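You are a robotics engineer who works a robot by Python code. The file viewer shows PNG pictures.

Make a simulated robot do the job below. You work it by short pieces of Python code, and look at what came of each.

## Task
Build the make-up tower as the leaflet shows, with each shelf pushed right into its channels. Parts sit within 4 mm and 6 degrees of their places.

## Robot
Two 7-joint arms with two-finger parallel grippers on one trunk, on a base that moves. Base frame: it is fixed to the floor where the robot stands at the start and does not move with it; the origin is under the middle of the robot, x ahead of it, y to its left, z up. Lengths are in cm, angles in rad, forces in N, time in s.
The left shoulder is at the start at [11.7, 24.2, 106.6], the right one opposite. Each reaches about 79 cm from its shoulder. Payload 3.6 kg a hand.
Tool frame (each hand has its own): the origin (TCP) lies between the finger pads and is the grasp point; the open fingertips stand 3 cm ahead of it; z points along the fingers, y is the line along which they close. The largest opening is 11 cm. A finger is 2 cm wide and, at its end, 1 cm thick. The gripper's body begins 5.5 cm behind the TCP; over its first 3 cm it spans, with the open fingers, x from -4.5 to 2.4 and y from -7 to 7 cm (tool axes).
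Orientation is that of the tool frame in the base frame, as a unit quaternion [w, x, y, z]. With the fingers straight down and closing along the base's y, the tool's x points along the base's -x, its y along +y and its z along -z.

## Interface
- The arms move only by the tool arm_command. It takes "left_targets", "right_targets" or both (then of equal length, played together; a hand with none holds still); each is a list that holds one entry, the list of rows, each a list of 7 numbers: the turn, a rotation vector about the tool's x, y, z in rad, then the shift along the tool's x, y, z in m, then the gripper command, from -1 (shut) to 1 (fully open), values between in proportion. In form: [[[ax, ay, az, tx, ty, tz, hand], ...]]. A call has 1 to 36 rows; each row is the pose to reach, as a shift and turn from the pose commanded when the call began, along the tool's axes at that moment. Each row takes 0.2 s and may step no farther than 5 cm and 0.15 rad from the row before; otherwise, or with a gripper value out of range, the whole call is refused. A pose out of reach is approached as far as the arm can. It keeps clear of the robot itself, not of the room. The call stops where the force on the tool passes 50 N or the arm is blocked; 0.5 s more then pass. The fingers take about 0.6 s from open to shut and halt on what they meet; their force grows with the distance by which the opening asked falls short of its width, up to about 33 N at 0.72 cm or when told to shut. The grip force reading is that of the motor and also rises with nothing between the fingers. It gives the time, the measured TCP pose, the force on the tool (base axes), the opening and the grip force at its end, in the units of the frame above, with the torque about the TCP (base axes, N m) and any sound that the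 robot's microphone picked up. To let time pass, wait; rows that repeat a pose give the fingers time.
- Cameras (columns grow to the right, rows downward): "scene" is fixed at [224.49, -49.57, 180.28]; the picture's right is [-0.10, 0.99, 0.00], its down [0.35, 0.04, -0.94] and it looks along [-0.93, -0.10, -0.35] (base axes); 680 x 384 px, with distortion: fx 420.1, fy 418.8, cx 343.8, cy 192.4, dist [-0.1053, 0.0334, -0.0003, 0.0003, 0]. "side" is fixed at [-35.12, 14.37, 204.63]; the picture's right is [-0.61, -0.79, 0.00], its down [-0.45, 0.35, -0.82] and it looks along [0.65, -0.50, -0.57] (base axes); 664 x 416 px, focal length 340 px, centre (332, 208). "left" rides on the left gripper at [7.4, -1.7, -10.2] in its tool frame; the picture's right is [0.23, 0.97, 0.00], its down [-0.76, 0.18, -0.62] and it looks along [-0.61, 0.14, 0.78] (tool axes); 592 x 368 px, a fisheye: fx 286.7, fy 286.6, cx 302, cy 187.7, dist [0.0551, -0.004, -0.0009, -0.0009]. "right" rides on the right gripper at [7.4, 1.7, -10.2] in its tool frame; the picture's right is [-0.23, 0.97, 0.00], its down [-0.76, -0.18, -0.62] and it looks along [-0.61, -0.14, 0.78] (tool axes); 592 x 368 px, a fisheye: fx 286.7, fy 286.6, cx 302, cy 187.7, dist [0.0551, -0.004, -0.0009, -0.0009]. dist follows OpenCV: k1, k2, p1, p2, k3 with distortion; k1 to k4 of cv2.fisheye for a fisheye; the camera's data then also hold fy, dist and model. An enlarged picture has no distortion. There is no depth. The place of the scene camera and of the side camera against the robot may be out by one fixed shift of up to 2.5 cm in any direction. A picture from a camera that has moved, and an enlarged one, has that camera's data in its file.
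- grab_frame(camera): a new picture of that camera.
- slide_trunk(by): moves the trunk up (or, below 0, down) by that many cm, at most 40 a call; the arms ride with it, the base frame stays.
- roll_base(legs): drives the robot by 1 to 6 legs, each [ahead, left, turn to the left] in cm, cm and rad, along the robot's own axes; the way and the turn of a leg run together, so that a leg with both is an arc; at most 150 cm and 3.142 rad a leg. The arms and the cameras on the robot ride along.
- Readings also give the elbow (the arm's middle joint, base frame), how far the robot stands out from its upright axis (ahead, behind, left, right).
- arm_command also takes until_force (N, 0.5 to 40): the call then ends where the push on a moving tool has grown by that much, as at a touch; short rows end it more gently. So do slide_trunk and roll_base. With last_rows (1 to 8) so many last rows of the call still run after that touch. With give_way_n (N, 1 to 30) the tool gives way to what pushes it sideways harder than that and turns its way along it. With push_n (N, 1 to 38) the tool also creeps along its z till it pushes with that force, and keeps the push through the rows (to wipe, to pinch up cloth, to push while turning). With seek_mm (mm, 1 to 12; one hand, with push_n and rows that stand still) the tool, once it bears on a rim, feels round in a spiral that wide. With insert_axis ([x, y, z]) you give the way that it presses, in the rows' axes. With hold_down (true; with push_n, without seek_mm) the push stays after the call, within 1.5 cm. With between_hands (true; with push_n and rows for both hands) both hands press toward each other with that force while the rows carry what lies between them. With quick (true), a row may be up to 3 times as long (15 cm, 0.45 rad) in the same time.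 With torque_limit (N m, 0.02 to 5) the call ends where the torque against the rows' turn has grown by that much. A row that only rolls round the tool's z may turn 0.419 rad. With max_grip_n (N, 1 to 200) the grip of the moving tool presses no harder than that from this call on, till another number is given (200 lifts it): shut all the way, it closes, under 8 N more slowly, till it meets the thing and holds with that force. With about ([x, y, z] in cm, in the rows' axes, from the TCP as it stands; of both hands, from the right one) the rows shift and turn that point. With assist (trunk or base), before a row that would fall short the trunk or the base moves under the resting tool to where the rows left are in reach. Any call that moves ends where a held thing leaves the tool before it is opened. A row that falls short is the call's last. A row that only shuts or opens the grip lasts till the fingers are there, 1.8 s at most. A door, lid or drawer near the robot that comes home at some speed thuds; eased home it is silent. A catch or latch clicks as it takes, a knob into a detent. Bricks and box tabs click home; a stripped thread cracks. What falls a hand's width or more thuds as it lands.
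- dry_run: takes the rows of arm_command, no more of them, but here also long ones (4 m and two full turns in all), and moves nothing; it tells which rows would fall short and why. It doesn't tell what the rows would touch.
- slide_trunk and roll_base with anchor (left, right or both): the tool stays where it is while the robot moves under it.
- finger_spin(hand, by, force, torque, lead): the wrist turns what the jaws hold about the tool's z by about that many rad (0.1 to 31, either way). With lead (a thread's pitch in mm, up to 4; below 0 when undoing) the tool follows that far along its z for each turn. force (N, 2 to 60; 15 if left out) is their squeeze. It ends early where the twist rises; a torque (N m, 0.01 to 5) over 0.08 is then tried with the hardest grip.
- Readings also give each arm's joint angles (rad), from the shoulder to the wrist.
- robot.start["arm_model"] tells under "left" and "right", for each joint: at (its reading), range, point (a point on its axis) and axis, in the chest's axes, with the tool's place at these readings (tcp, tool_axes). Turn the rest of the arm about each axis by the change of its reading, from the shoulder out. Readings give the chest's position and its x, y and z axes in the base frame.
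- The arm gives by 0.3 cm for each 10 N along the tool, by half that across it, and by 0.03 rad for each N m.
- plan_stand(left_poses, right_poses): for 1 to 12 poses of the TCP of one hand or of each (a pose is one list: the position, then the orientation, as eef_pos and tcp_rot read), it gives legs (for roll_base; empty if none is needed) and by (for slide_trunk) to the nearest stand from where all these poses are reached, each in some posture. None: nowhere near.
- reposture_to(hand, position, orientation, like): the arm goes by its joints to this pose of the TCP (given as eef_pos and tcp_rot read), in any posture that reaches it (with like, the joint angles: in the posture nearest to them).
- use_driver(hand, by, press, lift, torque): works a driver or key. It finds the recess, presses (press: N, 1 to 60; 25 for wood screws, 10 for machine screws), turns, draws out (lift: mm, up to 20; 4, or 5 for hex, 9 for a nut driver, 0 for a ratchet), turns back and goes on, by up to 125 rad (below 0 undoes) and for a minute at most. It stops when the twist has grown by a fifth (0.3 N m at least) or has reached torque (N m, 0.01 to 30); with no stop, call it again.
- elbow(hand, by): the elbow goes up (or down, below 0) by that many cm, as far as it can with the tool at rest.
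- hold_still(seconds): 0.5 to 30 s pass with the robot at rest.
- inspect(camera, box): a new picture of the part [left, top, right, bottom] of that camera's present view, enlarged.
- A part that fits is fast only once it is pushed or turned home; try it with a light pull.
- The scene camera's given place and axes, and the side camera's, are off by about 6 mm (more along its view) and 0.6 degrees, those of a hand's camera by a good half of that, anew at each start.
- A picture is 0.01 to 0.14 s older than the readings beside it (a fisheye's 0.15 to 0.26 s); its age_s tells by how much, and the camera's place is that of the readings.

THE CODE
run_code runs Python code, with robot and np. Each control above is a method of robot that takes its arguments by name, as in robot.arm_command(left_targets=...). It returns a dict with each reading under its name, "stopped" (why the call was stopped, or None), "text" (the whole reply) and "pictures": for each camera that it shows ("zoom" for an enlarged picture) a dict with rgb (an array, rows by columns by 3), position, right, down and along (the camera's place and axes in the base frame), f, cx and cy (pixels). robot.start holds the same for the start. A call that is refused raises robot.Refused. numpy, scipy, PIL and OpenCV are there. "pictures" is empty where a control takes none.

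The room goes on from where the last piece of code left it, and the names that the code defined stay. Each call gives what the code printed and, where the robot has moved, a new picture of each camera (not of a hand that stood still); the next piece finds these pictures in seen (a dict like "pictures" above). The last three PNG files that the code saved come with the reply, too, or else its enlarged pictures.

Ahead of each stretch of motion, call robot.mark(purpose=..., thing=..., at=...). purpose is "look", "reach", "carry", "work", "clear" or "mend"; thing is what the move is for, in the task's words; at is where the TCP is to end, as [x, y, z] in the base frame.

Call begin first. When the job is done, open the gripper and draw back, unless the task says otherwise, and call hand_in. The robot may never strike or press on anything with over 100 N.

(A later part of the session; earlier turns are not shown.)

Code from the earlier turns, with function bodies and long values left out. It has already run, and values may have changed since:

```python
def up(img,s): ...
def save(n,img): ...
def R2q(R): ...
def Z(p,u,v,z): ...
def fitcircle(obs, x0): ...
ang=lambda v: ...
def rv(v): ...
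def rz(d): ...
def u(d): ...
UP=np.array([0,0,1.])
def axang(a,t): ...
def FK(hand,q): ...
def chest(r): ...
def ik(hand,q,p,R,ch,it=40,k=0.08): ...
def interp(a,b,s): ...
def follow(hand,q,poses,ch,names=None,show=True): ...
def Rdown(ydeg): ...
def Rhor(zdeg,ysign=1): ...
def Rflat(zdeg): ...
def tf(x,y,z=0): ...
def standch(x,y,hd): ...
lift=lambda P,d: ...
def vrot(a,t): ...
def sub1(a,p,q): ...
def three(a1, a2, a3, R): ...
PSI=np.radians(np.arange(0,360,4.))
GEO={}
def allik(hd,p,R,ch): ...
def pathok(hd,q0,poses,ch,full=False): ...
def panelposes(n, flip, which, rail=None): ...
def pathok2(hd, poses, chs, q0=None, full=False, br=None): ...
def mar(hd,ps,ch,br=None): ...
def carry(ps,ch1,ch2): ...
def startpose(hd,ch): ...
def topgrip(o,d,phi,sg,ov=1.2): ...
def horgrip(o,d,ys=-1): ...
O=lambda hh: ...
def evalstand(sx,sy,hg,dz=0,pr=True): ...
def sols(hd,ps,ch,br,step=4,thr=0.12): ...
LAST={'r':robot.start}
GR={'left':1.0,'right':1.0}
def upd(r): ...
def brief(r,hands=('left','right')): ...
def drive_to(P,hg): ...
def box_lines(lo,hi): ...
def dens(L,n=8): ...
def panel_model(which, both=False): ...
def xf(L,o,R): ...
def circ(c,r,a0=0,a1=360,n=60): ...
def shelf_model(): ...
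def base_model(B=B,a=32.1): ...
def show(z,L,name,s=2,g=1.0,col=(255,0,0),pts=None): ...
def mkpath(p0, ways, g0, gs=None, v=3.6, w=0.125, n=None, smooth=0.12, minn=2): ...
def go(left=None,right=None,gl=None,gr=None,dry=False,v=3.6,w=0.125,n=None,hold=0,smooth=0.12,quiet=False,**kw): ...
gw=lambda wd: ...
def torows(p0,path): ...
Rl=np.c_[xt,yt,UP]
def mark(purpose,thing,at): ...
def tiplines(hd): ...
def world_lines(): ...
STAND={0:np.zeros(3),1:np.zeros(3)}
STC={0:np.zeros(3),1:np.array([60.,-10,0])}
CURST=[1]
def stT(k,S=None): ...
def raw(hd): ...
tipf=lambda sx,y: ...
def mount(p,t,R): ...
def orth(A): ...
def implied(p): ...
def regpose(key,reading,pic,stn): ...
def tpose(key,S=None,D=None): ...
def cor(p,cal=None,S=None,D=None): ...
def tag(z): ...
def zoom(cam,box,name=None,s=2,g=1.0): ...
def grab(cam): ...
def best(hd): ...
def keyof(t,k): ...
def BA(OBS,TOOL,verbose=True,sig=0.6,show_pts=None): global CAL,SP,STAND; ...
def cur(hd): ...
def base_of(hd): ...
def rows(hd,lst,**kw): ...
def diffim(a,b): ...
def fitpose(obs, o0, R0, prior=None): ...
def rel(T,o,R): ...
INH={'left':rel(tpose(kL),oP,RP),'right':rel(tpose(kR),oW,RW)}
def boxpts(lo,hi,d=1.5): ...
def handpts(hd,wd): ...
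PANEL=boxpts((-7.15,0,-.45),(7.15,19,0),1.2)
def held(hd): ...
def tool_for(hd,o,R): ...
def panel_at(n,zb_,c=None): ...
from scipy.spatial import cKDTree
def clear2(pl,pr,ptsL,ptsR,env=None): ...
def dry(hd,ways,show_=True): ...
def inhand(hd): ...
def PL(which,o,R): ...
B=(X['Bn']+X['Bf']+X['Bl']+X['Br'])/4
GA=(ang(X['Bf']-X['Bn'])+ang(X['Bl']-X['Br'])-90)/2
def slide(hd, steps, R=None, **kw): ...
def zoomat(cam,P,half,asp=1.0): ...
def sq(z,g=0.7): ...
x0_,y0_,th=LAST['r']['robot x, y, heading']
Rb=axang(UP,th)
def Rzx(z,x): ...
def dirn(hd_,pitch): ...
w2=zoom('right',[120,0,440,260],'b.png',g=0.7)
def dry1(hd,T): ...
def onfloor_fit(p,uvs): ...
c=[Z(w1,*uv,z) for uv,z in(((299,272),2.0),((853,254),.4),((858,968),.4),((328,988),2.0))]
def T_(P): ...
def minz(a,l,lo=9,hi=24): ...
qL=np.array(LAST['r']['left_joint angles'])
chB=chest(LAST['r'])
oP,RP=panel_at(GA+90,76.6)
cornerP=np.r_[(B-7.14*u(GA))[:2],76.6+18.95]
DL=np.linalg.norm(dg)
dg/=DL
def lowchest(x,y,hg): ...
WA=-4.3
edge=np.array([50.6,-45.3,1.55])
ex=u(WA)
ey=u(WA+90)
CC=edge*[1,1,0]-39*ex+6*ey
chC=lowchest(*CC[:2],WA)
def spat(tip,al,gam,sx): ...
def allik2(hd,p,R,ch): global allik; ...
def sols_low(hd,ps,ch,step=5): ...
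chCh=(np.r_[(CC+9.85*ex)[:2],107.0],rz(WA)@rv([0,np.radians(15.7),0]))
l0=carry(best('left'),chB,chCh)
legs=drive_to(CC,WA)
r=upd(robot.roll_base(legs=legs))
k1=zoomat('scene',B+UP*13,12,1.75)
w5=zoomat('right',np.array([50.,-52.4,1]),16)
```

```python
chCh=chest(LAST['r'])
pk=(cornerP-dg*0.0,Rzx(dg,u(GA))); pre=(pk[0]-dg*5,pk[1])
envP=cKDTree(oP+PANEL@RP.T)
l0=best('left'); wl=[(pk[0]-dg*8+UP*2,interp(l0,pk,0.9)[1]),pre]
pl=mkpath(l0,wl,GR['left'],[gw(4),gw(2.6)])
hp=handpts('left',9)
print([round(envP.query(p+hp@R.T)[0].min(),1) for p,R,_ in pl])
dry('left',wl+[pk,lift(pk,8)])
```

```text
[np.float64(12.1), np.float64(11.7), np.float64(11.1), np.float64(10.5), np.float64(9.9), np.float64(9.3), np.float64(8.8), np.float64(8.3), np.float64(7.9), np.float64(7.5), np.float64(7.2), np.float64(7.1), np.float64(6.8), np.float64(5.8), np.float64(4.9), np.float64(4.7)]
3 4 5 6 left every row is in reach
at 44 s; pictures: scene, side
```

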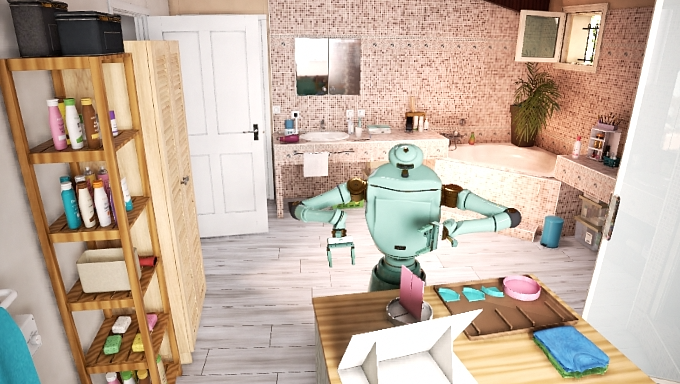

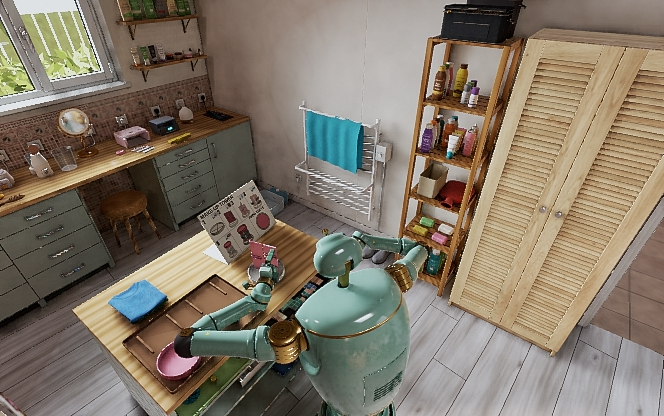

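```python
mark('mend','pink panel',pk[0])
r=go(left=wl,gl=[gw(4),gw(2.6)],w=0.11)
L=PL('pink',oP,RP)+tiplines('left')+base_model(B)
k1=zoomat('scene',cornerP,7,1.75); show(k1,L,'a.png',g=0.8)
k2=zoom('left',[190,0,420,230]); show(k2,L,'b.png')
```

```text
left err [-0.12 -0.12  0.05] rot deg [ 0.01  0.32 -0.24]
t 47.8 stopped: None
left [74.8, -40.65, 99.63] F [0.5, 0.2, 0.7] T [0.01, 0.05, -0.01] w 2.62 g 0.0 q [2.402, -0.148, -2.122, 1.206, 2.215, -1.689, -0.784] el [51.55, -21.67, 121.31]
  > left joints allow a turn about the tool's z of: [2.443, -4.014]
at 48 s; pictures: scene, left, side, a.png, b.png
```

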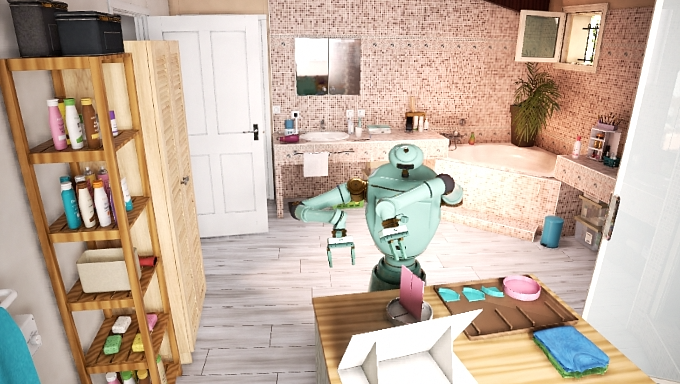

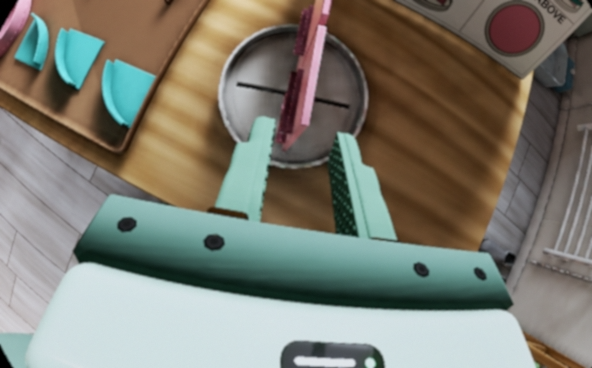

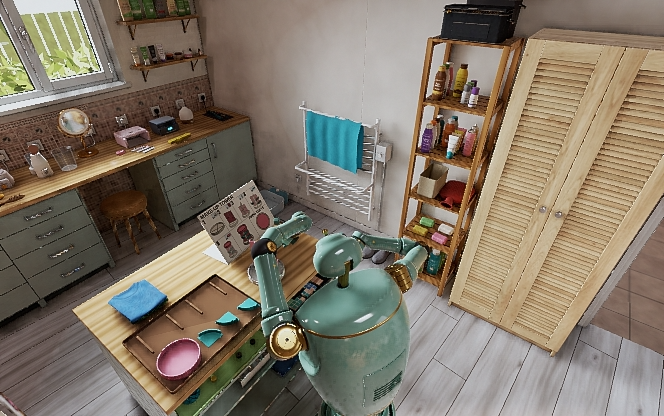

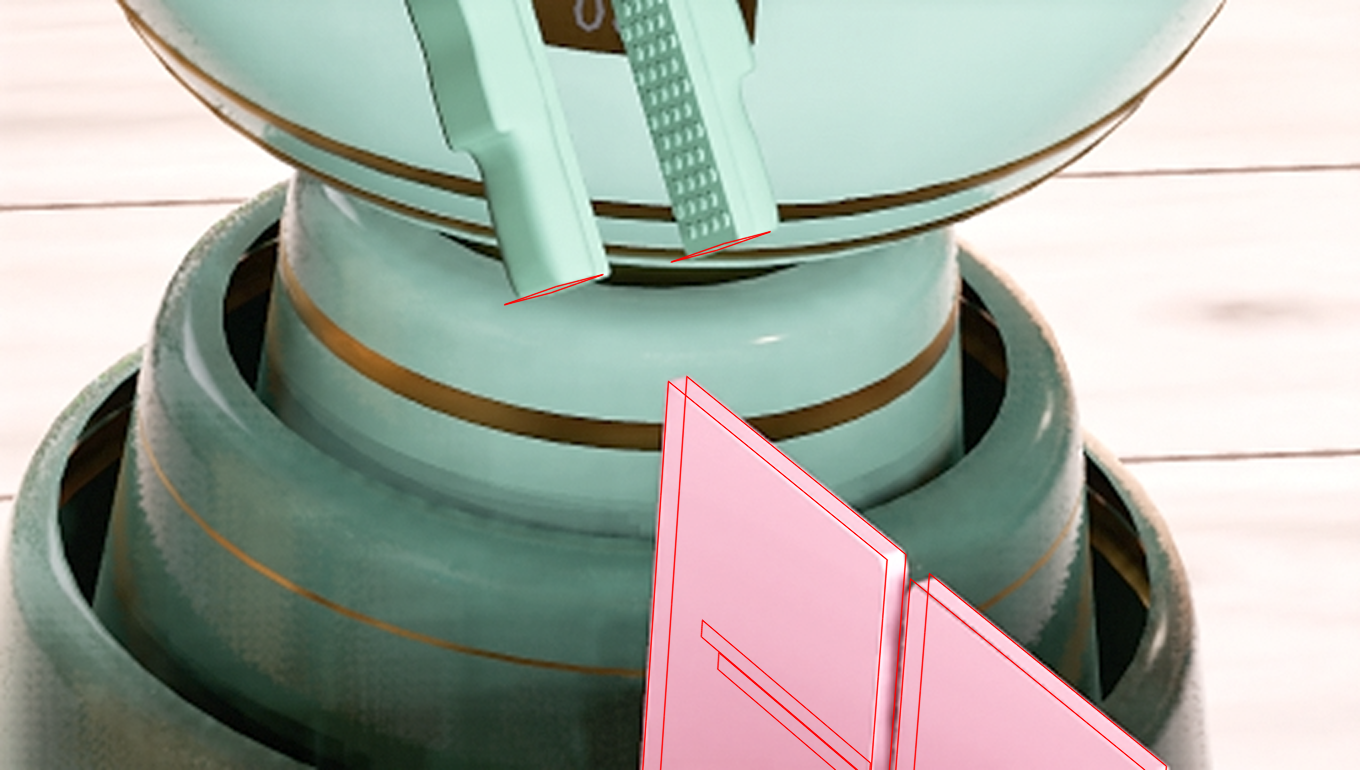

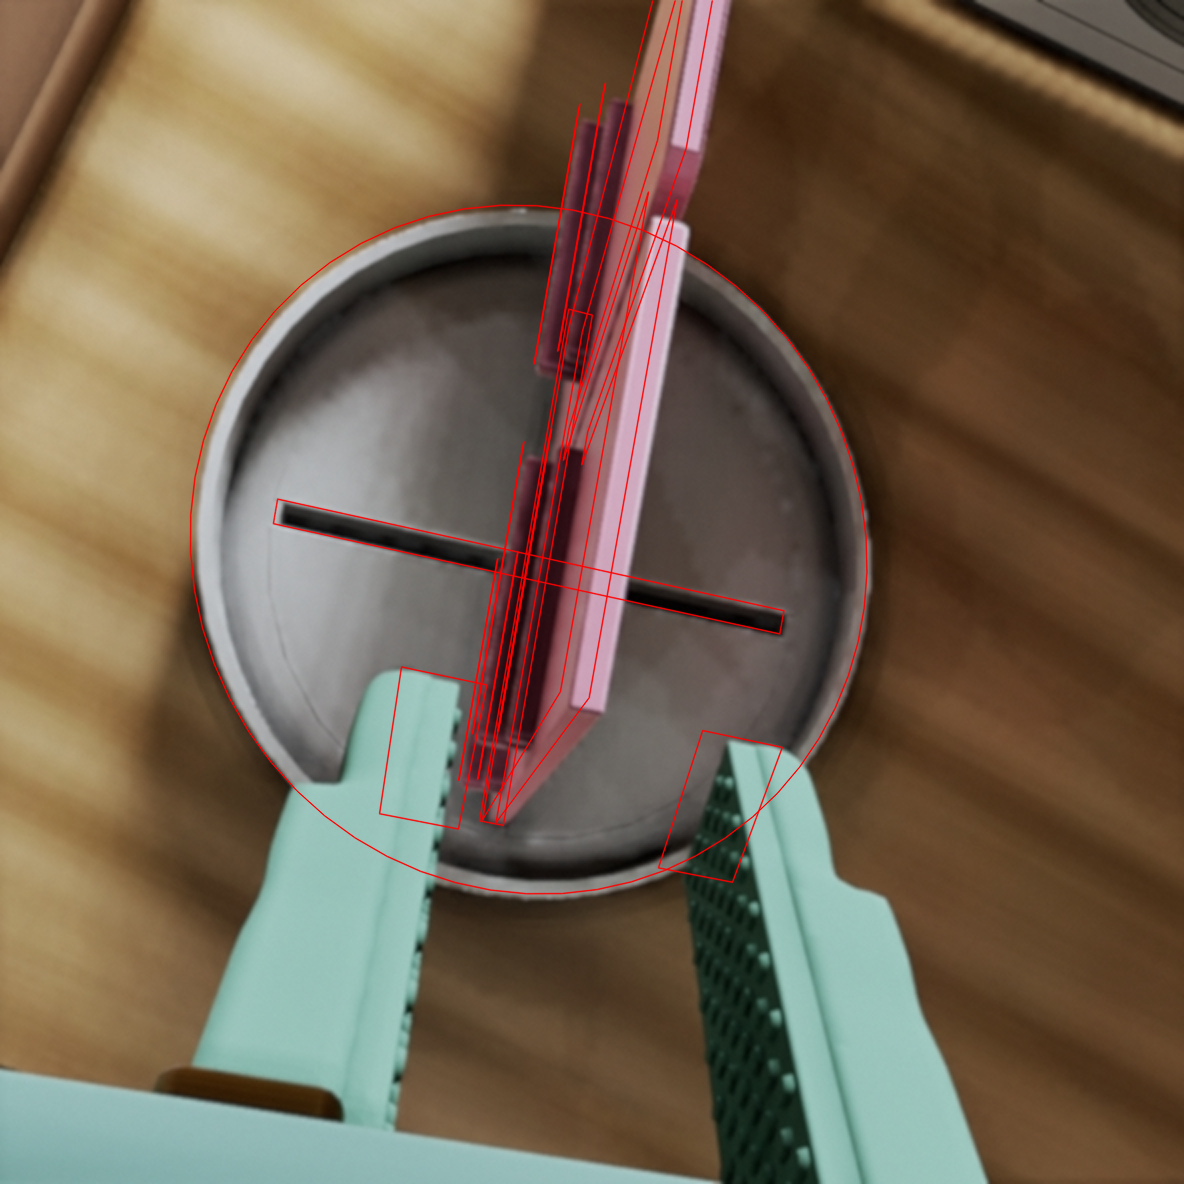

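```python
STAND[3][:2]+=0.13*u(122)[:2]
r=go(left=[pk],v=1.3,quiet=True)
r=rows('left',[[0,0,0,0,0,0,-1]],max_grip_n=200); brief(r,('left',))
g_=best('left'); INH['left']=rel(g_,oP,RP); print(INH['left'][0],INH['left'][1].round(3).tolist())
r=slide('left',[UP*z for z in(.15,.35,.6,.9,1.3,2,3,4)],until_force=6)
k1=zoomat('scene',B+UP*10,13,1.75); show(k1,PL('pink',*inhand('left'))+base_model(B),'a.png',g=0.8)
```

```text
t 50.0 stopped: None
left [77.64, -38.92, 95.48] F [0.1, 0.3, 0.4] T [-0.03, -0.02, -0.02] w 0.43 g 33.2 q [2.274, -0.119, -2.133, 1.161, 2.073, -1.642, -0.803] el [53.3, -21.18, 118.39]
  > left joints allow a turn about the tool's z of: [2.269, -4.014]
[-5.87 -0.03 19.29] [[-0.796, 0.605, 0.004], [-0.005, -0.001, -1.0], [-0.605, -0.796, 0.004]]
t 52.5 stopped: None
left [77.78, -38.81, 99.52] F [0.4, 0.2, -1.5] T [-0.03, 0.05, 0.04] w 0.43 g 33.1 q [2.325, -0.11, -2.089, 1.129, 2.133, -1.71, -0.836] el [52.83, -20.52, 119.82]
  > left joints allow a turn about the tool's z of: [2.269, -4.014]
moved [0.08 0.02 3.97]
at 52 s; pictures: scene, left, side, a.png
```

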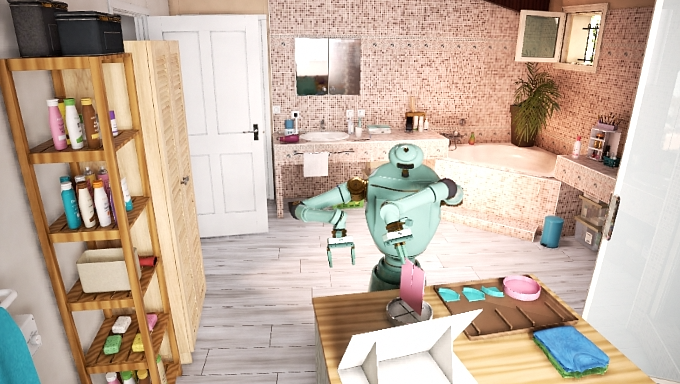

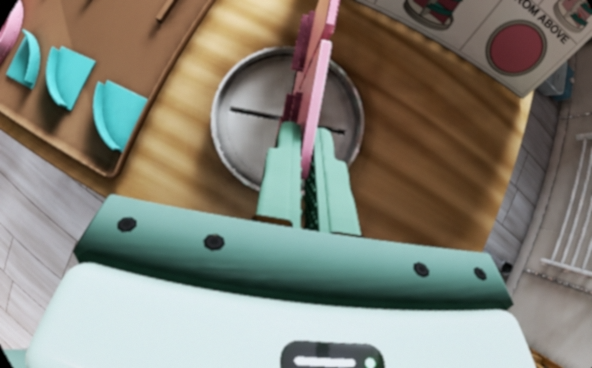

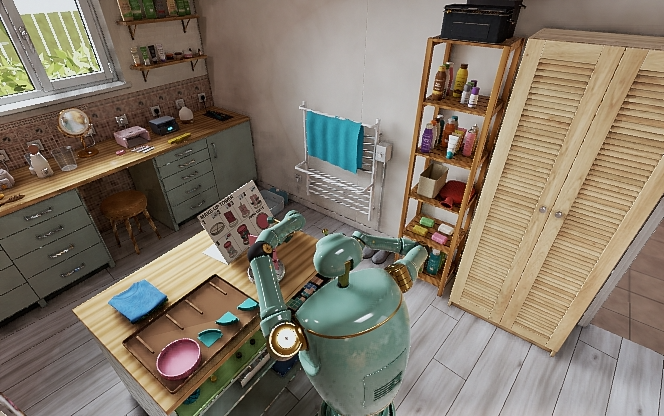

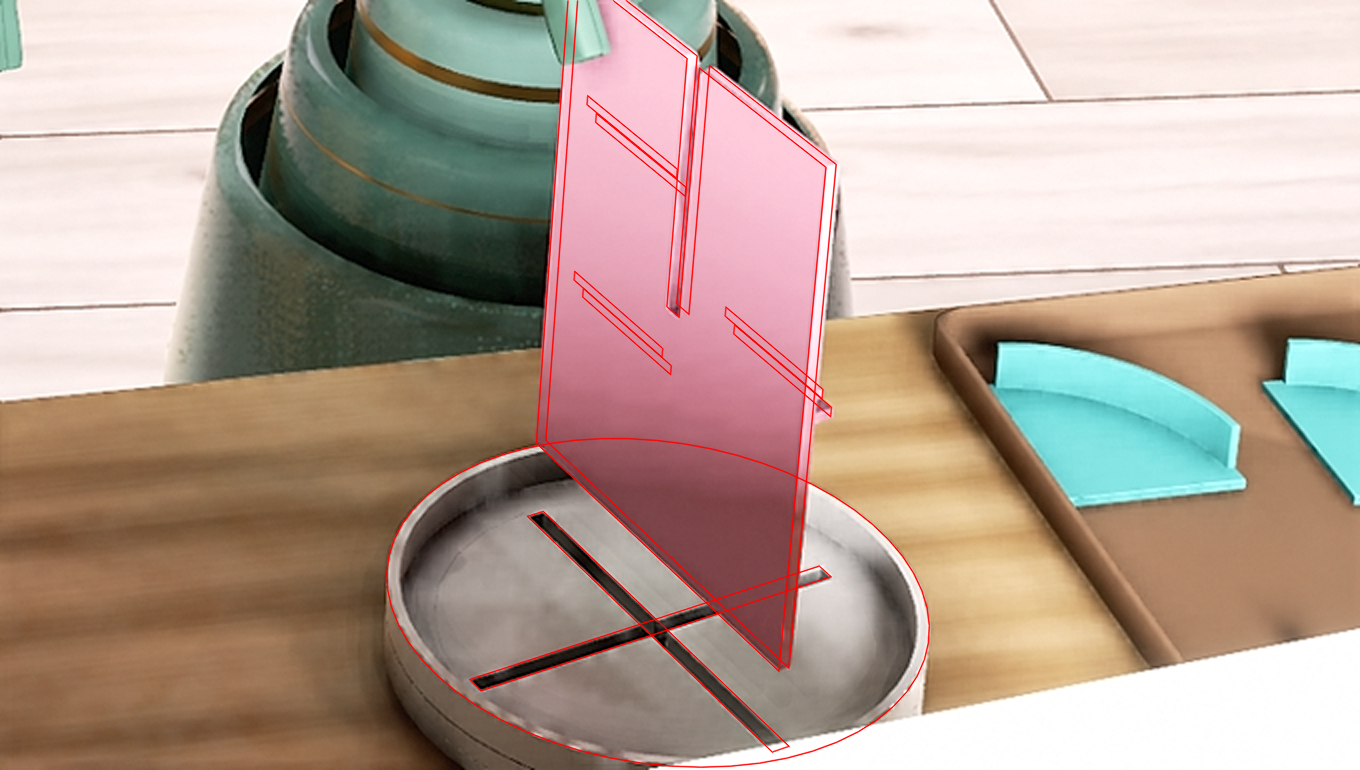

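```python
k2ref=zoom('left',[190,0,420,230])
def d_cab(P):
    Q=(P-B*[1,1,0])@Rl; lo=np.array([-18.8,-37,0]); hi=np.array([56,69,76.]); d=np.maximum(np.maximum(lo-Q,Q-hi),0); dc=np.linalg.norm(d,axis=-1)
    rr=np.maximum(np.linalg.norm(Q[...,:2],axis=-1)-9.2,0); return np.minimum(dc,np.hypot(rr,np.maximum(Q[...,2]-78.8,0)+np.maximum(76-Q[...,2],0)))
def seg_d(P,a,b):
    t=np.clip((P-a)@(b-a)/((b-a)@(b-a)),0,1); return np.linalg.norm(P-a-t[...,None]*(b-a),axis=-1)
def d_body(P,ch):
    x,y,t_=LAST['r']['robot x, y, heading']; c0=np.array([x,y,0.]); top=ch[0]-3*ch[1][:,2]; bot=ch[0]-32*ch[1][:,2]
    return np.minimum(seg_d(P,top,bot)-17,np.hypot(np.maximum(np.linalg.norm((P-c0)[...,:2],axis=-1)-19,0),np.maximum(P[...,2]-50,0)))
def armclear(hd,ps,ch):
    s=allik(hd,ps[0]+UP*100,ps[1],(ch[0]+UP*100,ch[1]))
    if s is None: return None
    Q,mg,el=s; el=el-UP*100; k=(mg>0).any(0)
    if not k.any(): return None
    W=ps[0]-19*ps[1][:,2]; sh=ch[0]+ch[1]@GEO[hd][1][1]; E=el[k]
    pts=np.concatenate([E[:,None]+np.linspace(0,1,6)[None,:,None]*(W-E)[:,None],E[:,None]+np.linspace(0,1,4)[None,:,None]*(sh-E)[:,None]],1)
    return round(float(d_cab(pts).min()-6),1)
def report(hd,path,pts,ch):
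    o=[(round(float(d_cab(p+pts@R.T).min()),1),round(float(d_body(p+pts@R.T,ch).min()),1),armclear(hd,(p,R),ch)) for p,R,_ in path]
    print(hd,'cabinet',[a[0] for a in o]); print('   body',[a[1] for a in o]); print('   arm ',[a[2] for a in o])
c=[(Z(w5,*uv,z)+cc)/2 for (uv,z),cc in zip((((406,208),2.0),((930,314),.4),((792,984),.4),((291,888),2.0)),c)]
edge=(c[0]+c[3])/2; WA=ang(c[0]-c[3]+c[1]-c[2]); ex=u(WA); ey=u(WA+90); print(edge,WA)
tipL=INH['left'][0]+INH['left'][1]@np.array([-7.14,0,-0.2]); print('tip in tool',tipL)
def spat(tip,al,gam=18):
    up_=ey*np.cos(np.radians(al))+UP*np.sin(np.radians(al)); z=-(up_*np.cos(np.radians(gam))-ex*np.sin(np.radians(gam)))
    R=Rzx(z,ex); return tip-R@tipL,R
tip0=edge*[1,1,0]+ex*1.2
hiL=spat(tip0+ey*3+UP*(18.4+7),45)
l0=best('left')
wl=[(np.array([60.,-36,99]),interp(l0,hiL,0.15)[1]),(np.array([47.,-27,88]),interp(l0,hiL,0.55)[1]),(np.array([45.,-26,66]),interp(l0,hiL,0.9)[1]),hiL]
pl=mkpath(l0,wl,-1); print(len(pl))
ptsL=np.vstack([handpts('left',.4),held('left')]); report('left',pl,ptsL,chCh)
r0=best('right'); hiR=(np.array([49.,-62,28+18.4]),Rzx(dirn(20,-75),ex)); wr=[(np.array([53.,-65,70]),interp(r0,hiR,0.5)[1]),hiR]
pr=mkpath(r0,wr,GR['right'],n=len(pl)); report('right',pr,handpts('right',9),chCh)
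print(clear2(pl,pr,ptsL,handpts('right',9))[:,0].round(0))
_=go(left=wl,right=wr,gr=[gw(7),gw(7)],dry=True)
```

```text
[ 50.54 -45.33   2.  ] -4.275315650284376
tip in tool [-0.18  0.21 23.6 ]
27
left cabinet [1.7, 1.5, 1.1, 0.6, 0.0, 0.0, 0.5, 0.0, 0.0, 0.0, 0.1, 1.0, 1.4, 1.3, 1.4, 1.9, 2.4, 2.8, 3.0, 3.2, 3.2, 3.2, 3.2, 3.2, 3.1, 3.1, 3.1]
   body [25.3, 23.2, 20.0, 16.6, 13.4, 10.3, 7.5, 5.2, 3.6, 2.4, 1.4, 1.1, 1.7, 3.1, 4.7, 6.4, 8.0, 9.2, 8.2, 7.9, 7.7, 7.7, 7.6, 7.6, 7.6, 7.6, 7.6]
   arm  [21.2, 23.0, 24.5, 25.4, 25.0, 24.5, 23.8, 21.2, 20.1, None, None, None, None, None, None, None, 13.5, 11.4, 9.3, 7.5, 6.1, 4.8, 4.4, 4.3, 4.7, 5.7, 6.2]
right cabinet [13.0, 12.9, 12.8, 12.8, 12.9, 13.3, 13.7, 14.2, 14.6, 14.3, 13.7, 13.3, 13.0, 12.9, 12.9, 13.1, 13.3, 13.5, 13.6, 13.8, 13.9, 14.1, 14.3, 14.4, 14.6, 14.7, 14.7]
   body [20.8, 20.5, 20.3, 20.0, 19.8, 19.7, 19.7, 19.6, 19.5, 19.5, 19.5, 19.5, 19.5, 19.5, 19.5, 19.5, 19.6, 19.6, 19.7, 19.8, 19.8, 19.9, 20.0, 20.1, 20.2, 20.3, 20.3]
   arm  [27.8, 27.5, 27.0, 26.2, 25.5, 24.8, 24.2, 23.6, 23.0, 22.5, 22.1, 21.6, 21.3, 20.9, 20.6, 20.4, 20.3, 20.3, 20.3, 20.4, 20.5, 20.5, 20.6, 20.7, 20.8, 20.8, 20.8]
[19. 19. 20. 21. 21. 21. 21. 21. 21. 22. 22. 23. 22. 22. 21. 20. 19. 19. 18. 19. 19. 19. 20. 21. 22. 22. 22.]
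27 rows: left hand would fall short: row 10, 11, 12, 13, 14, 15, 16, 17, 18, 19, 20, 21, 22, 23, 24, 25, 26 (row 10: joint 4 at its end (1 is at the shoulder); short by 0.8 cm and 0.017 rad; another posture of the arm reaches the last pose; with assist the robot looks for a place from which the rows are in reach)
right hand would fall short: row 16, 17, 18, 19, 20, 21, 22, 23, 24, 25, 26, 27 (row 16: joint 5 at its end (1 is at the shoulder); short by 1.8 cm and 0.017 rad; another posture of the arm reaches the last pose; with assist the robot looks for a place from which the rows are in reach)
at 52 s; pictures: scene, side, 494_zoom.png
```

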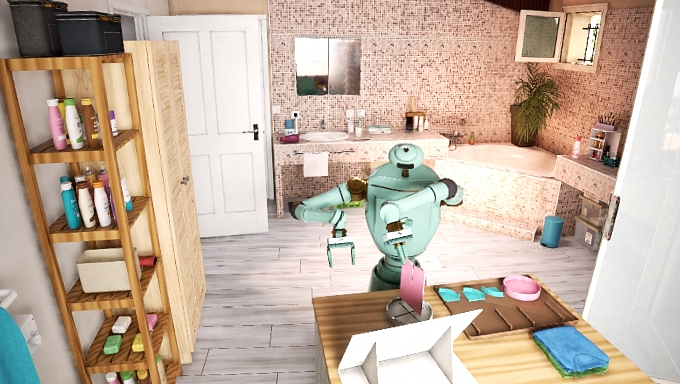

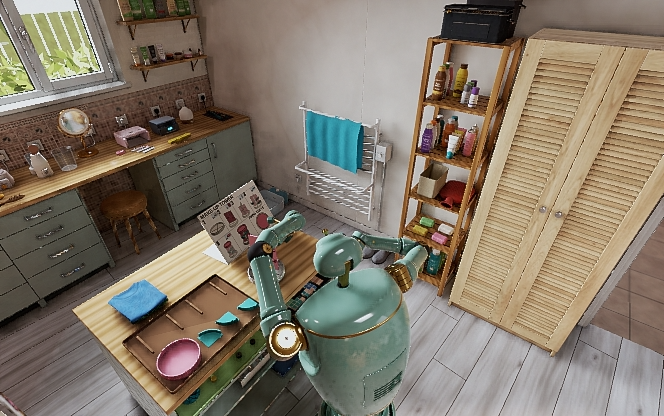

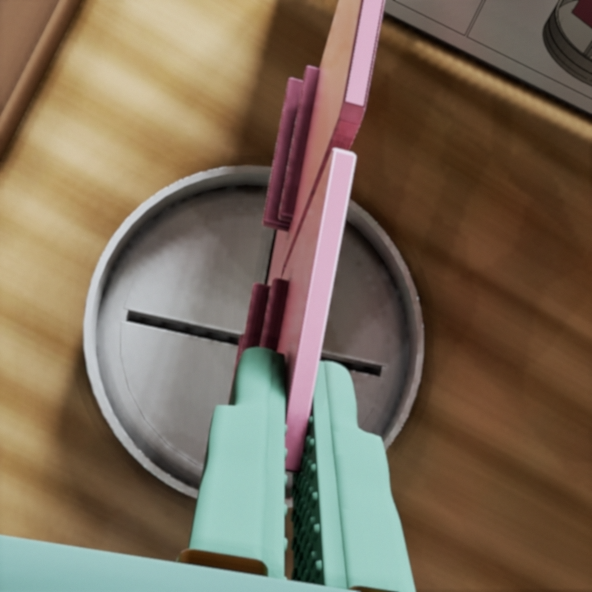

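```python
x0_,y0_,th=LAST['r']['robot x, y, heading']; chC=lowchest(x0_,y0_,np.degrees(th))
foot=(c[1]+c[2])/2*[1,1,0]
def pinchpose(beta,hh=-7.0,ov=2.6,tilt=None,foot=foot):
    up_=ey*np.cos(np.radians(beta))+UP*np.sin(np.radians(beta)); t_=np.radians(tilt or beta); z=-(ey*np.cos(t_)+UP*np.sin(t_))
    return foot+ex*hh+up_*(14.3-ov)-3*z,Rzx(z,ex)
pp=pinchpose(72); print(pp[0]); sols_low('right',pp,chC,step=6)
hiR=(np.array([47.,-64,27+18.4]),Rzx(dirn(-60,-76),ex)); print('hiR'); sols_low('right',hiR,chCh,step=6)
def up100(ps): return (ps[0]+UP*100,ps[1])
print(pathok2('right',[up100(best('right')),up100(hiR)],up100(chCh),q0=LAST['r']['right_joint angles'],full=True))
hiL=spat(tip0+ey*2-ex*3+UP*(18.4+7),45)
Ry=rz(-105)@l0[1]
wl=[(np.array([72.,-40,103]),rz(-25)@l0[1]),(np.array([55.,-40,97]),Ry),(np.array([52.,-38,70]),Ry),(np.array([45.,-31,52]),interp((0*UP,Ry),hiL,0.5)[1]),hiL]
pl=mkpath(l0,wl,-1); print(len(pl)); report('left',pl,ptsL,chCh)
print(pathok2('left',[up100(x) for x in [l0]+wl],up100(chCh),q0=LAST['r']['left_joint angles'],full=True))
wr=[(np.array([50.,-72,72]),interp(r0,hiR,0.5)[1]),(hiR[0]+[0,-6,4],hiR[1]),hiR]
pr=mkpath(r0,wr,GR['right'],n=len(pl)); print(clear2(pl,pr,ptsL,handpts('right',9))[:,0].round(0))
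_=go(left=wl,right=wr,gr=[gw(7)]*3,dry=True)
```

```text
[ 42.84 -54.5   13.98]
    [ 0.5  -0.01 -0.85  0.65  2.59  1.07  0.74] [ 32. -59.  57.] 0.27
    [ 0.42 -0.11 -0.45  0.65  2.32  1.01  0.6 ] [ 31. -57.  57.] 0.29
    [ 0.39 -0.23 -0.06  0.65  2.05  0.9   0.49] [ 30. -54.  57.] 0.17
    [ 0.93 -0.02 -2.33  0.65 -2.57  0.92  1.39] [ 41. -60.  59.] 0.24
    [ 0.51  0.   -0.91  0.65  2.64  1.08  0.77] [ 33. -60.  57.] 0.22
    [ 0.5  -0.01 -0.85  0.65  0.03 -1.07 -1.82] [ 32. -59.  57.] 0.39
    [ 0.42 -0.11 -0.45  0.65 -0.28 -1.01 -2.  ] [ 31. -57.  57.] 0.29
    [ 0.39 -0.23 -0.06  0.65 -0.61 -0.9  -2.18] [ 30. -54.  57.] 0.17
    [ 0.93 -0.02 -2.33  0.65  1.06 -0.92 -1.27] [ 41. -60.  59.] 0.24
    [ 0.82  0.05 -1.93  0.65  0.79 -1.02 -1.38] [ 39. -61.  58.] 0.45
    [ 0.69  0.07 -1.52  0.65  0.52 -1.08 -1.53] [ 36. -61.  57.] 0.47
    [ 0.57  0.04 -1.11  0.65  0.23 -1.09 -1.7 ] [ 34. -61.  57.] 0.44
hiR
    [ 0.06  0.03 -0.11  1.48  2.52  1.36 -0.19] [ 18. -61.  75.] 0.34
    [ 0.07 -0.24  0.21  1.48  2.39  1.25 -0.46] [ 19. -54.  76.] 0.16
    [ 0.1   0.2  -0.33  1.48  2.62  1.41  0.  ] [ 19. -66.  76.] 0.24
    [ 0.06  0.03 -0.11  1.48  0.15 -1.36 -2.56] [ 18. -61.  75.] 0.43
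    [ 1.28  0.44 -2.44  1.48  0.86 -0.95 -1.03] [ 45. -74.  89.] 0.12
    [ 1.03  0.6  -2.    1.48  0.81 -1.13 -1.29] [ 39. -78.  86.] 0.57
    [ 0.7   0.65 -1.48  1.48  0.72 -1.29 -1.55] [ 32. -78.  82.] 1.04
    [ 0.39  0.56 -0.99  1.48  0.58 -1.38 -1.83] [ 26. -76.  79.] 0.96
    [ 0.18  0.36 -0.57  1.48  0.41 -1.42 -2.12] [ 21. -71.  77.] 0.77
    [ 0.07  0.11 -0.22  1.48  0.22 -1.39 -2.45] [ 19. -64.  76.] 0.52
(-2, 1)
37
left cabinet [2.0, 2.5, 3.3, 4.0, 4.3, 4.4, 4.1, 3.6, 3.6, 4.9, 4.9, 4.4, 3.9, 3.8, 5.4, 7.2, 8.8, 9.8, 10.4, 10.8, 9.8, 7.6, 6.4, 6.5, 6.9, 7.4, 7.7, 7.5, 7.4, 7.2, 7.0, 6.8, 6.7, 6.7, 6.6, 6.3, 6.3]
   body [25.6, 24.4, 22.7, 21.1, 19.8, 18.7, 17.2, 15.5, 14.0, 12.9, 12.1, 11.7, 11.5, 10.8, 10.0, 9.4, 9.0, 9.0, 9.4, 9.9, 9.9, 10.2, 10.8, 11.4, 11.9, 12.0, 11.9, 11.8, 10.2, 8.5, 7.2, 6.2, 5.5, 5.0, 4.8, 4.7, 4.6]
   arm  [17.6, 21.0, 20.6, 21.2, 19.8, 19.2, 17.5, 15.6, 13.9, 12.3, 11.6, 10.3, 9.1, 8.6, 7.7, 7.1, 6.6, 6.1, 5.9, 6.0, 6.3, 6.6, 7.0, 7.3, 7.6, 6.9, 6.0, 5.2, 4.8, 4.2, 4.1, 4.4, 4.5, 5.1, 6.1, 7.0, 7.1]
   0 [ 2.13 -0.03 -1.75  1.14  1.95 -2.03 -0.7 ] [ 55. -19. 215.]
   1 [ 2.2   0.15 -1.63  1.57  1.89 -1.92 -0.92] [ 55. -13. 217.]
   2 [ 1.52  0.45 -1.03  2.25  1.83 -1.78 -2.13] [ 54.  -4. 199.]
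   3 [ 0.97  0.62 -1.41  2.11  0.94 -1.14 -2.56] [ 44.   2. 186.]
   4 [ 0.47  0.69 -1.31  1.7   0.59 -0.41 -2.49] [ 32.   4. 181.]
   5 [ 0.6   0.53 -1.75  1.11  0.92  0.33 -2.37] [ 35.  -0. 180.]
0.21
[19. 19. 20. 21. 22. 22. 23. 25. 25. 25. 25. 23. 21. 19. 18. 17. 15. 15. 14. 14. 14. 14. 14. 14. 15. 16. 17. 18. 19. 20. 20. 21. 21. 21. 22. 22. 22.]
Traceback (most recent call last):
  File "code67", line 17, in <module>
    _=go(left=wl,right=wr,gr=[gw(7)]*3,dry=True)
  File "code25", line 40, in go
    r=robot.dry_run(**args); print(n,'rows:',r['text']); return r
Refused: the rows must be a list of 1 to 36 entries
at 52 s; pictures: none, as the robot has not moved
```

```python
def jpath(hd,q0,q1,ch,n=16):
    out=[]
    for s in np.linspace(0,1,n):
        x,R,P,_=FK(hd,np.array(q0)+(np.array(q1)-q0)*s); out.append((ch[0]+ch[1]@x,ch[1]@R,ch[0]+ch[1]@P[3]))
    return out
def nearest(hd,ps,ch,like):
    Q,mg,el=allik(hd,ps[0]+UP*100,ps[1],up100(ch)); d=np.linalg.norm(Q-np.array(like),axis=-1)+100*(mg<0.1); i=np.unravel_index(d.argmin(),d.shape); return Q[i]
qR=np.array(LAST['r']['right_joint angles'])
hiR=(np.array([45.,-70,47]),Rzx(dirn(-60,-78),ex))
q1=nearest('right',hiR,chCh,[0.5,0.6,-1.2,1.4,0.6,-1.3,-1.7]); print(q1)
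jp=jpath('right',qR,q1,chCh); hp=handpts('right',9.3)
print(np.array([p for p,_,_ in jp]).round(0).T); print([round(float(d_cab(p+hp@R.T).min()),1) for p,R,_ in jp]); print([round(float(d_body(p+hp@R.T,chCh).min()),1) for p,R,_ in jp])
dry('left',wl)
```

```text
[ 0.48  0.81 -1.18  1.58  0.71 -1.24 -1.78]
[[ 59.  58.  58.  57.  58.  59.  60.  62.  64.  66.  66.  65.  62.  58.  52.  45.]
 [-65. -61. -58. -55. -53. -51. -51. -52. -53. -56. -58. -61. -64. -67. -69. -70.]
 [ 86.  84.  83.  83.  83.  83.  83.  82.  79.  76.  71.  66.  60.  55.  50.  47.]]
[13.0, 10.4, 8.7, 7.5, 6.4, 5.3, 3.8, 1.7, 0.0, 0.0, 1.0, 2.1, 4.9, 9.8, 15.0, 18.6]
[20.9, 21.9, 21.6, 21.1, 20.7, 21.1, 22.3, 23.7, 25.1, 25.7, 25.1, 24.4, 23.8, 23.0, 22.0, 21.0]
1 4 7 9 11 left every row is in reach
at 52 s; pictures: scene, side
```

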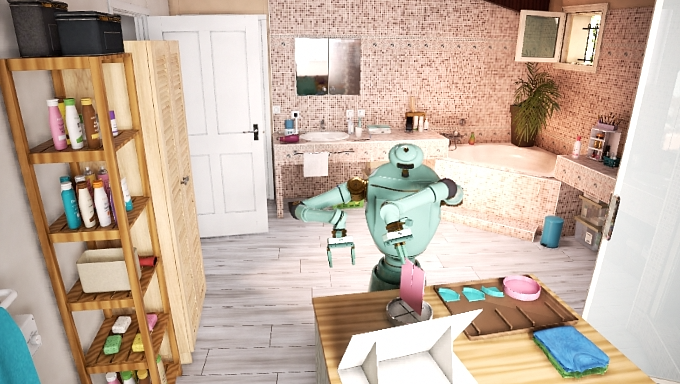

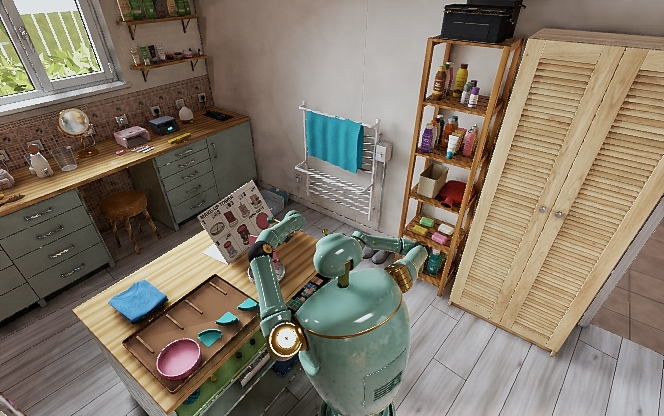

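```python
for P,d in[((44,-78,70),dirn(-5,-55)),((42,-76,62),dirn(0,-55)),((40,-80,60),dirn(-10,-60)),((45,-75,58),dirn(0,-50))]:
    m=(np.array(P,float),Rzx(d,UP)); qm=nearest('right',m,chCh,qR); jp=jpath('right',qm,q1,chCh)
    print(P,qm,min(float(d_cab(p+hp@R.T).min()) for p,R,_ in jp),min(float(d_body(p+hp@R.T,chCh).min()) for p,R,_ in jp)); dry('right',[m],False)
```

```text
(44, -78, 70) [ 0.23  1.67 -1.04  2.35  0.04 -0.84 -1.15] 18.585164989655755 21.02616628420573
right right hand would fall short: row 2, 3 (row 2: joint 5 at its end (1 is at the shoulder); short by 2.3 cm and 0.035 rad; another posture of the arm reaches the last pose; with assist the robot looks for a place from which the rows are in reach)
(42, -76, 62) [ 0.52  1.45 -1.49  2.15 -0.22 -0.82 -1.1 ] 18.585164989655755 20.945344024282626
right right hand would fall short: row 2, 3 (row 2: joint 5 at its end (1 is at the shoulder); short by 7.0 cm and 0.07 rad; another posture of the arm reaches the last pose; with assist the robot looks for a place from which the rows are in reach)
(40, -80, 60) [ 0.42  1.46 -1.39  2.07 -0.11 -0.8  -1.03] 18.585164989655755 21.02616628420573
right right hand would fall short: row 2, 3 (row 2: joint 5 at its end (1 is at the shoulder); short by 7.9 cm and 0.105 rad; another posture of the arm reaches the last pose; with assist the robot looks for a place from which the rows are in reach)
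(45, -75, 58) [ 0.45  1.28 -1.39  1.96 -0.35 -0.81 -1.04] 18.585164989655755 20.8288579083994
right right hand would fall short: row 2, 3 (row 2: joint 5 at its end (1 is at the shoulder); short by 9.1 cm and 0.105 rad; another posture of the arm reaches the last pose; with assist the robot looks for a place from which the rows are in reach)
at 52 s; pictures: scene, side
```

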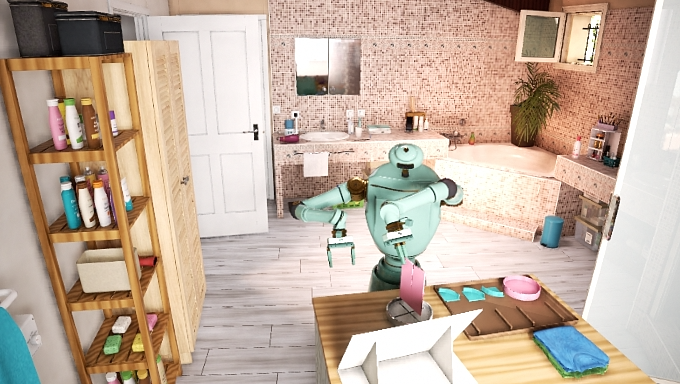

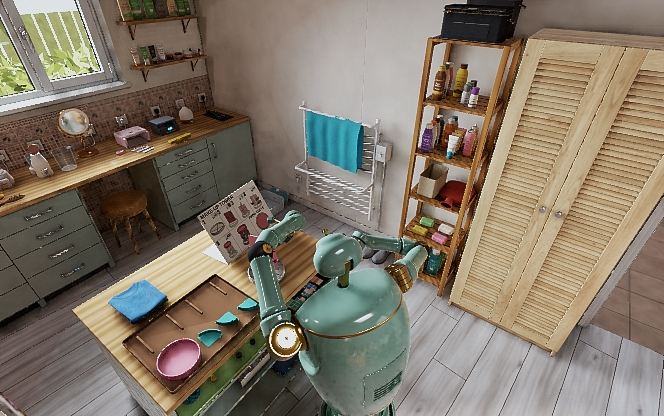

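```python
for P in[(40,-74,48),(36,-78,50),(32,-80,50),(36,-84,52),(30,-74,46)]:
    T=(np.array(P,float),Rzx(dirn(-60,-78),ex))
    for like in([0.5,0.6,-1.2,1.4,0.6,-1.3,-1.7],[0.0,0.6,-0.6,1.4,0.2,-1.3,-2.0]):
        q1=nearest('right',T,chCh,like); jp=jpath('right',qR,q1,chCh,24)
        print(P,q1,round(min(float(d_cab(p+hp@R.T).min()) for p,R,_ in jp),1),round(min(float(d_body(p+hp@R.T,chCh).min()) for p,R,_ in jp),1),round(max(float(seg_d(p[None],r0[0],T[0])[0]) for p,R,_ in jp),1))
```

```text
(40, -74, 48) [ 0.43  0.98 -1.24  1.7   0.63 -1.12 -1.72] 3.4 19.8 13.5
(40, -74, 48) [-0.    0.76 -0.57  1.7   0.59 -1.25 -2.1 ] 0.9 20.6 12.9
(36, -78, 50) [ 0.36  1.14 -1.26  1.79  0.56 -1.01 -1.68] 7.1 19.1 13.0
(36, -78, 50) [-0.14  0.94 -0.55  1.79  0.6  -1.13 -2.05] 3.8 19.9 12.1
(32, -80, 50) [ 0.26  1.21 -1.27  1.81  0.43 -0.91 -1.61] 10.0 18.8 12.9
(32, -80, 50) [-0.29  1.   -0.5   1.81  0.52 -1.   -2.04] 6.0 19.6 12.0
(36, -84, 52) [ 0.27  1.27 -1.14  1.77  0.63 -0.85 -1.85] 8.3 19.6 11.5
(36, -84, 52) [-0.16  1.13 -0.55  1.77  0.7  -0.96 -2.11] 5.6 20.3 10.6
(30, -74, 46) [ 0.16  1.01 -1.21  1.73  0.33 -1.03 -1.55] 8.4 15.2 14.1
(30, -74, 46) [-0.23  0.82 -0.61  1.73  0.35 -1.05 -1.96] 4.8 15.2 13.5
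at 52 s; pictures: none, as the robot has not moved
```

```python
def untrue(T):
    Rs,ts=stT(CURST[0]); return Rs.T@(T[0]-ts),Rs.T@T[1]
def repost(hd,T,like):
    p,R=untrue(T); r=upd(robot.reposture_to(hand=hd,position=[float(v) for v in p],orientation=R2q(R),like=[float(v) for v in like])); brief(r,(hd,)); return r
T=(np.array([32.,-80,50]),Rzx(dirn(-60,-78),ex)); q1=nearest('right',T,chCh,[0.5,0.6,-1.2,1.4,0.6,-1.3,-1.7])
mark('mend','white panel',T[0])
r=repost('right',T,q1)
hiR=(np.array([47.,-66,46]),Rzx(dirn(-30,-78),ex))
l0=best('left'); r0=best('right')
wl1=wl[:3]
pl=mkpath(l0,wl1,-1,w=0.11); print(len(pl)); report('left',pl,ptsL,chCh)
_=go(left=wl1,dry=True,w=0.11)
```

```text
t 56.3 stopped: None
right [31.86, -79.99, 49.97] F [0.2, -0.5, 0.1] T [0.01, -0.02, 0.0] w 9.29 g 0.0 q [0.272, 1.206, -1.279, 1.806, 0.436, -0.92, -1.606] el [20.8, -89.35, 92.82]
28
left cabinet [2.0, 2.4, 3.2, 3.8, 4.2, 4.4, 4.3, 4.0, 3.7, 3.5, 4.4, 5.1, 4.7, 4.2, 3.7, 3.9, 5.2, 6.8, 8.3, 9.4, 10.2, 10.6, 10.1, 8.4, 6.6, 6.2, 6.4, 6.4]
   body [25.6, 24.6, 23.1, 21.7, 20.5, 19.4, 18.4, 17.0, 15.5, 14.2, 13.2, 12.4, 11.9, 11.6, 11.4, 10.8, 10.0, 9.5, 9.1, 9.0, 9.3, 9.8, 9.9, 10.1, 10.6, 11.1, 11.5, 11.6]
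   arm  [17.7, 20.4, 20.7, 21.4, 20.0, 19.6, 19.1, 17.4, 15.7, 14.0, 13.4, 11.9, 10.6, 10.1, 9.0, 8.3, 7.8, 7.2, 6.7, 6.2, 5.9, 6.0, 6.2, 6.5, 6.8, 7.0, 7.1, 7.1]
28 rows: every row is in reach
at 56 s; pictures: scene, right, side
```

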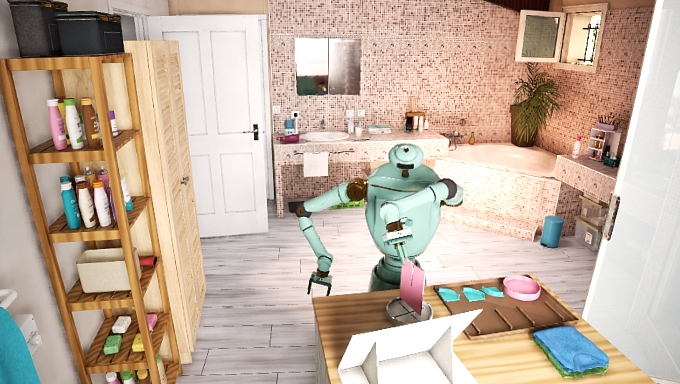

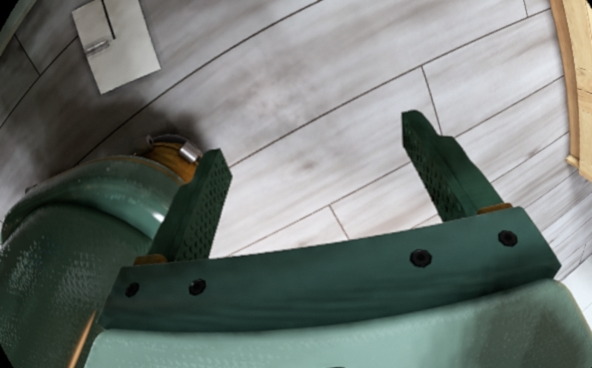

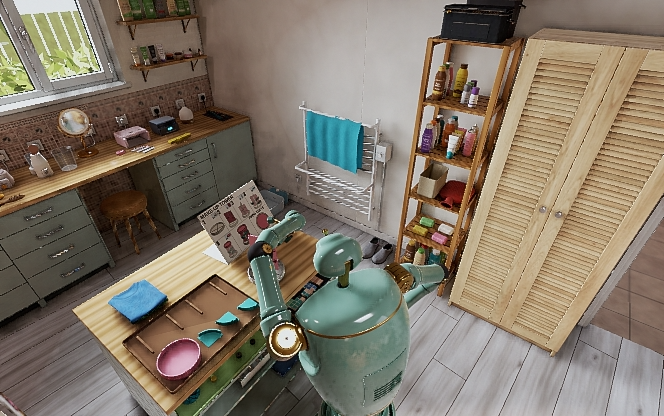

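```python
mark('mend','white panel',wl1[-1][0])
r=go(left=wl1,w=0.11)
k2=zoom('left',[190,0,420,230]); save('a.png',up(diffim(k2ref,k2),1.3))
l0=best('left'); wl2=wl[3:]
pl=mkpath(l0,wl2,-1,w=0.1); print(len(pl)); report('left',pl,ptsL,chCh)
_=go(left=wl2,right=[hiR],gr=[gw(7)],dry=True,w=0.1)
```

```text
left err [-0.08 -0.08 -0.07] rot deg [ 0.26  0.12 -0.11]
t 62.9 stopped: None
left [52.05, -38.05, 69.95] F [1.1, 0.6, -1.1] T [0.11, 0.04, 0.01] w 0.43 g 33.4 q [1.424, 0.586, -1.902, 2.119, 0.784, -0.885, -2.217] el [51.01, 0.66, 94.29]
  > left joints allow a turn about the tool's z of: [1.745, -6.283]
17
left cabinet [6.6, 6.8, 7.2, 7.8, 7.7, 7.5, 7.4, 7.3, 7.2, 7.0, 6.9, 6.7, 6.7, 6.7, 6.5, 6.3, 6.3]
   body [11.6, 11.9, 12.1, 11.9, 11.8, 11.6, 10.1, 8.7, 7.6, 6.7, 6.1, 5.6, 5.2, 4.9, 4.7, 4.7, 4.6]
   arm  [7.2, 7.4, 7.1, 6.4, 5.7, 5.1, 4.8, 4.3, 4.2, 4.3, 4.4, 4.5, 4.8, 5.6, 6.4, 7.1, 7.1]
17 rows: every row is in reach
at 63 s; pictures: scene, left, side, a.png
```

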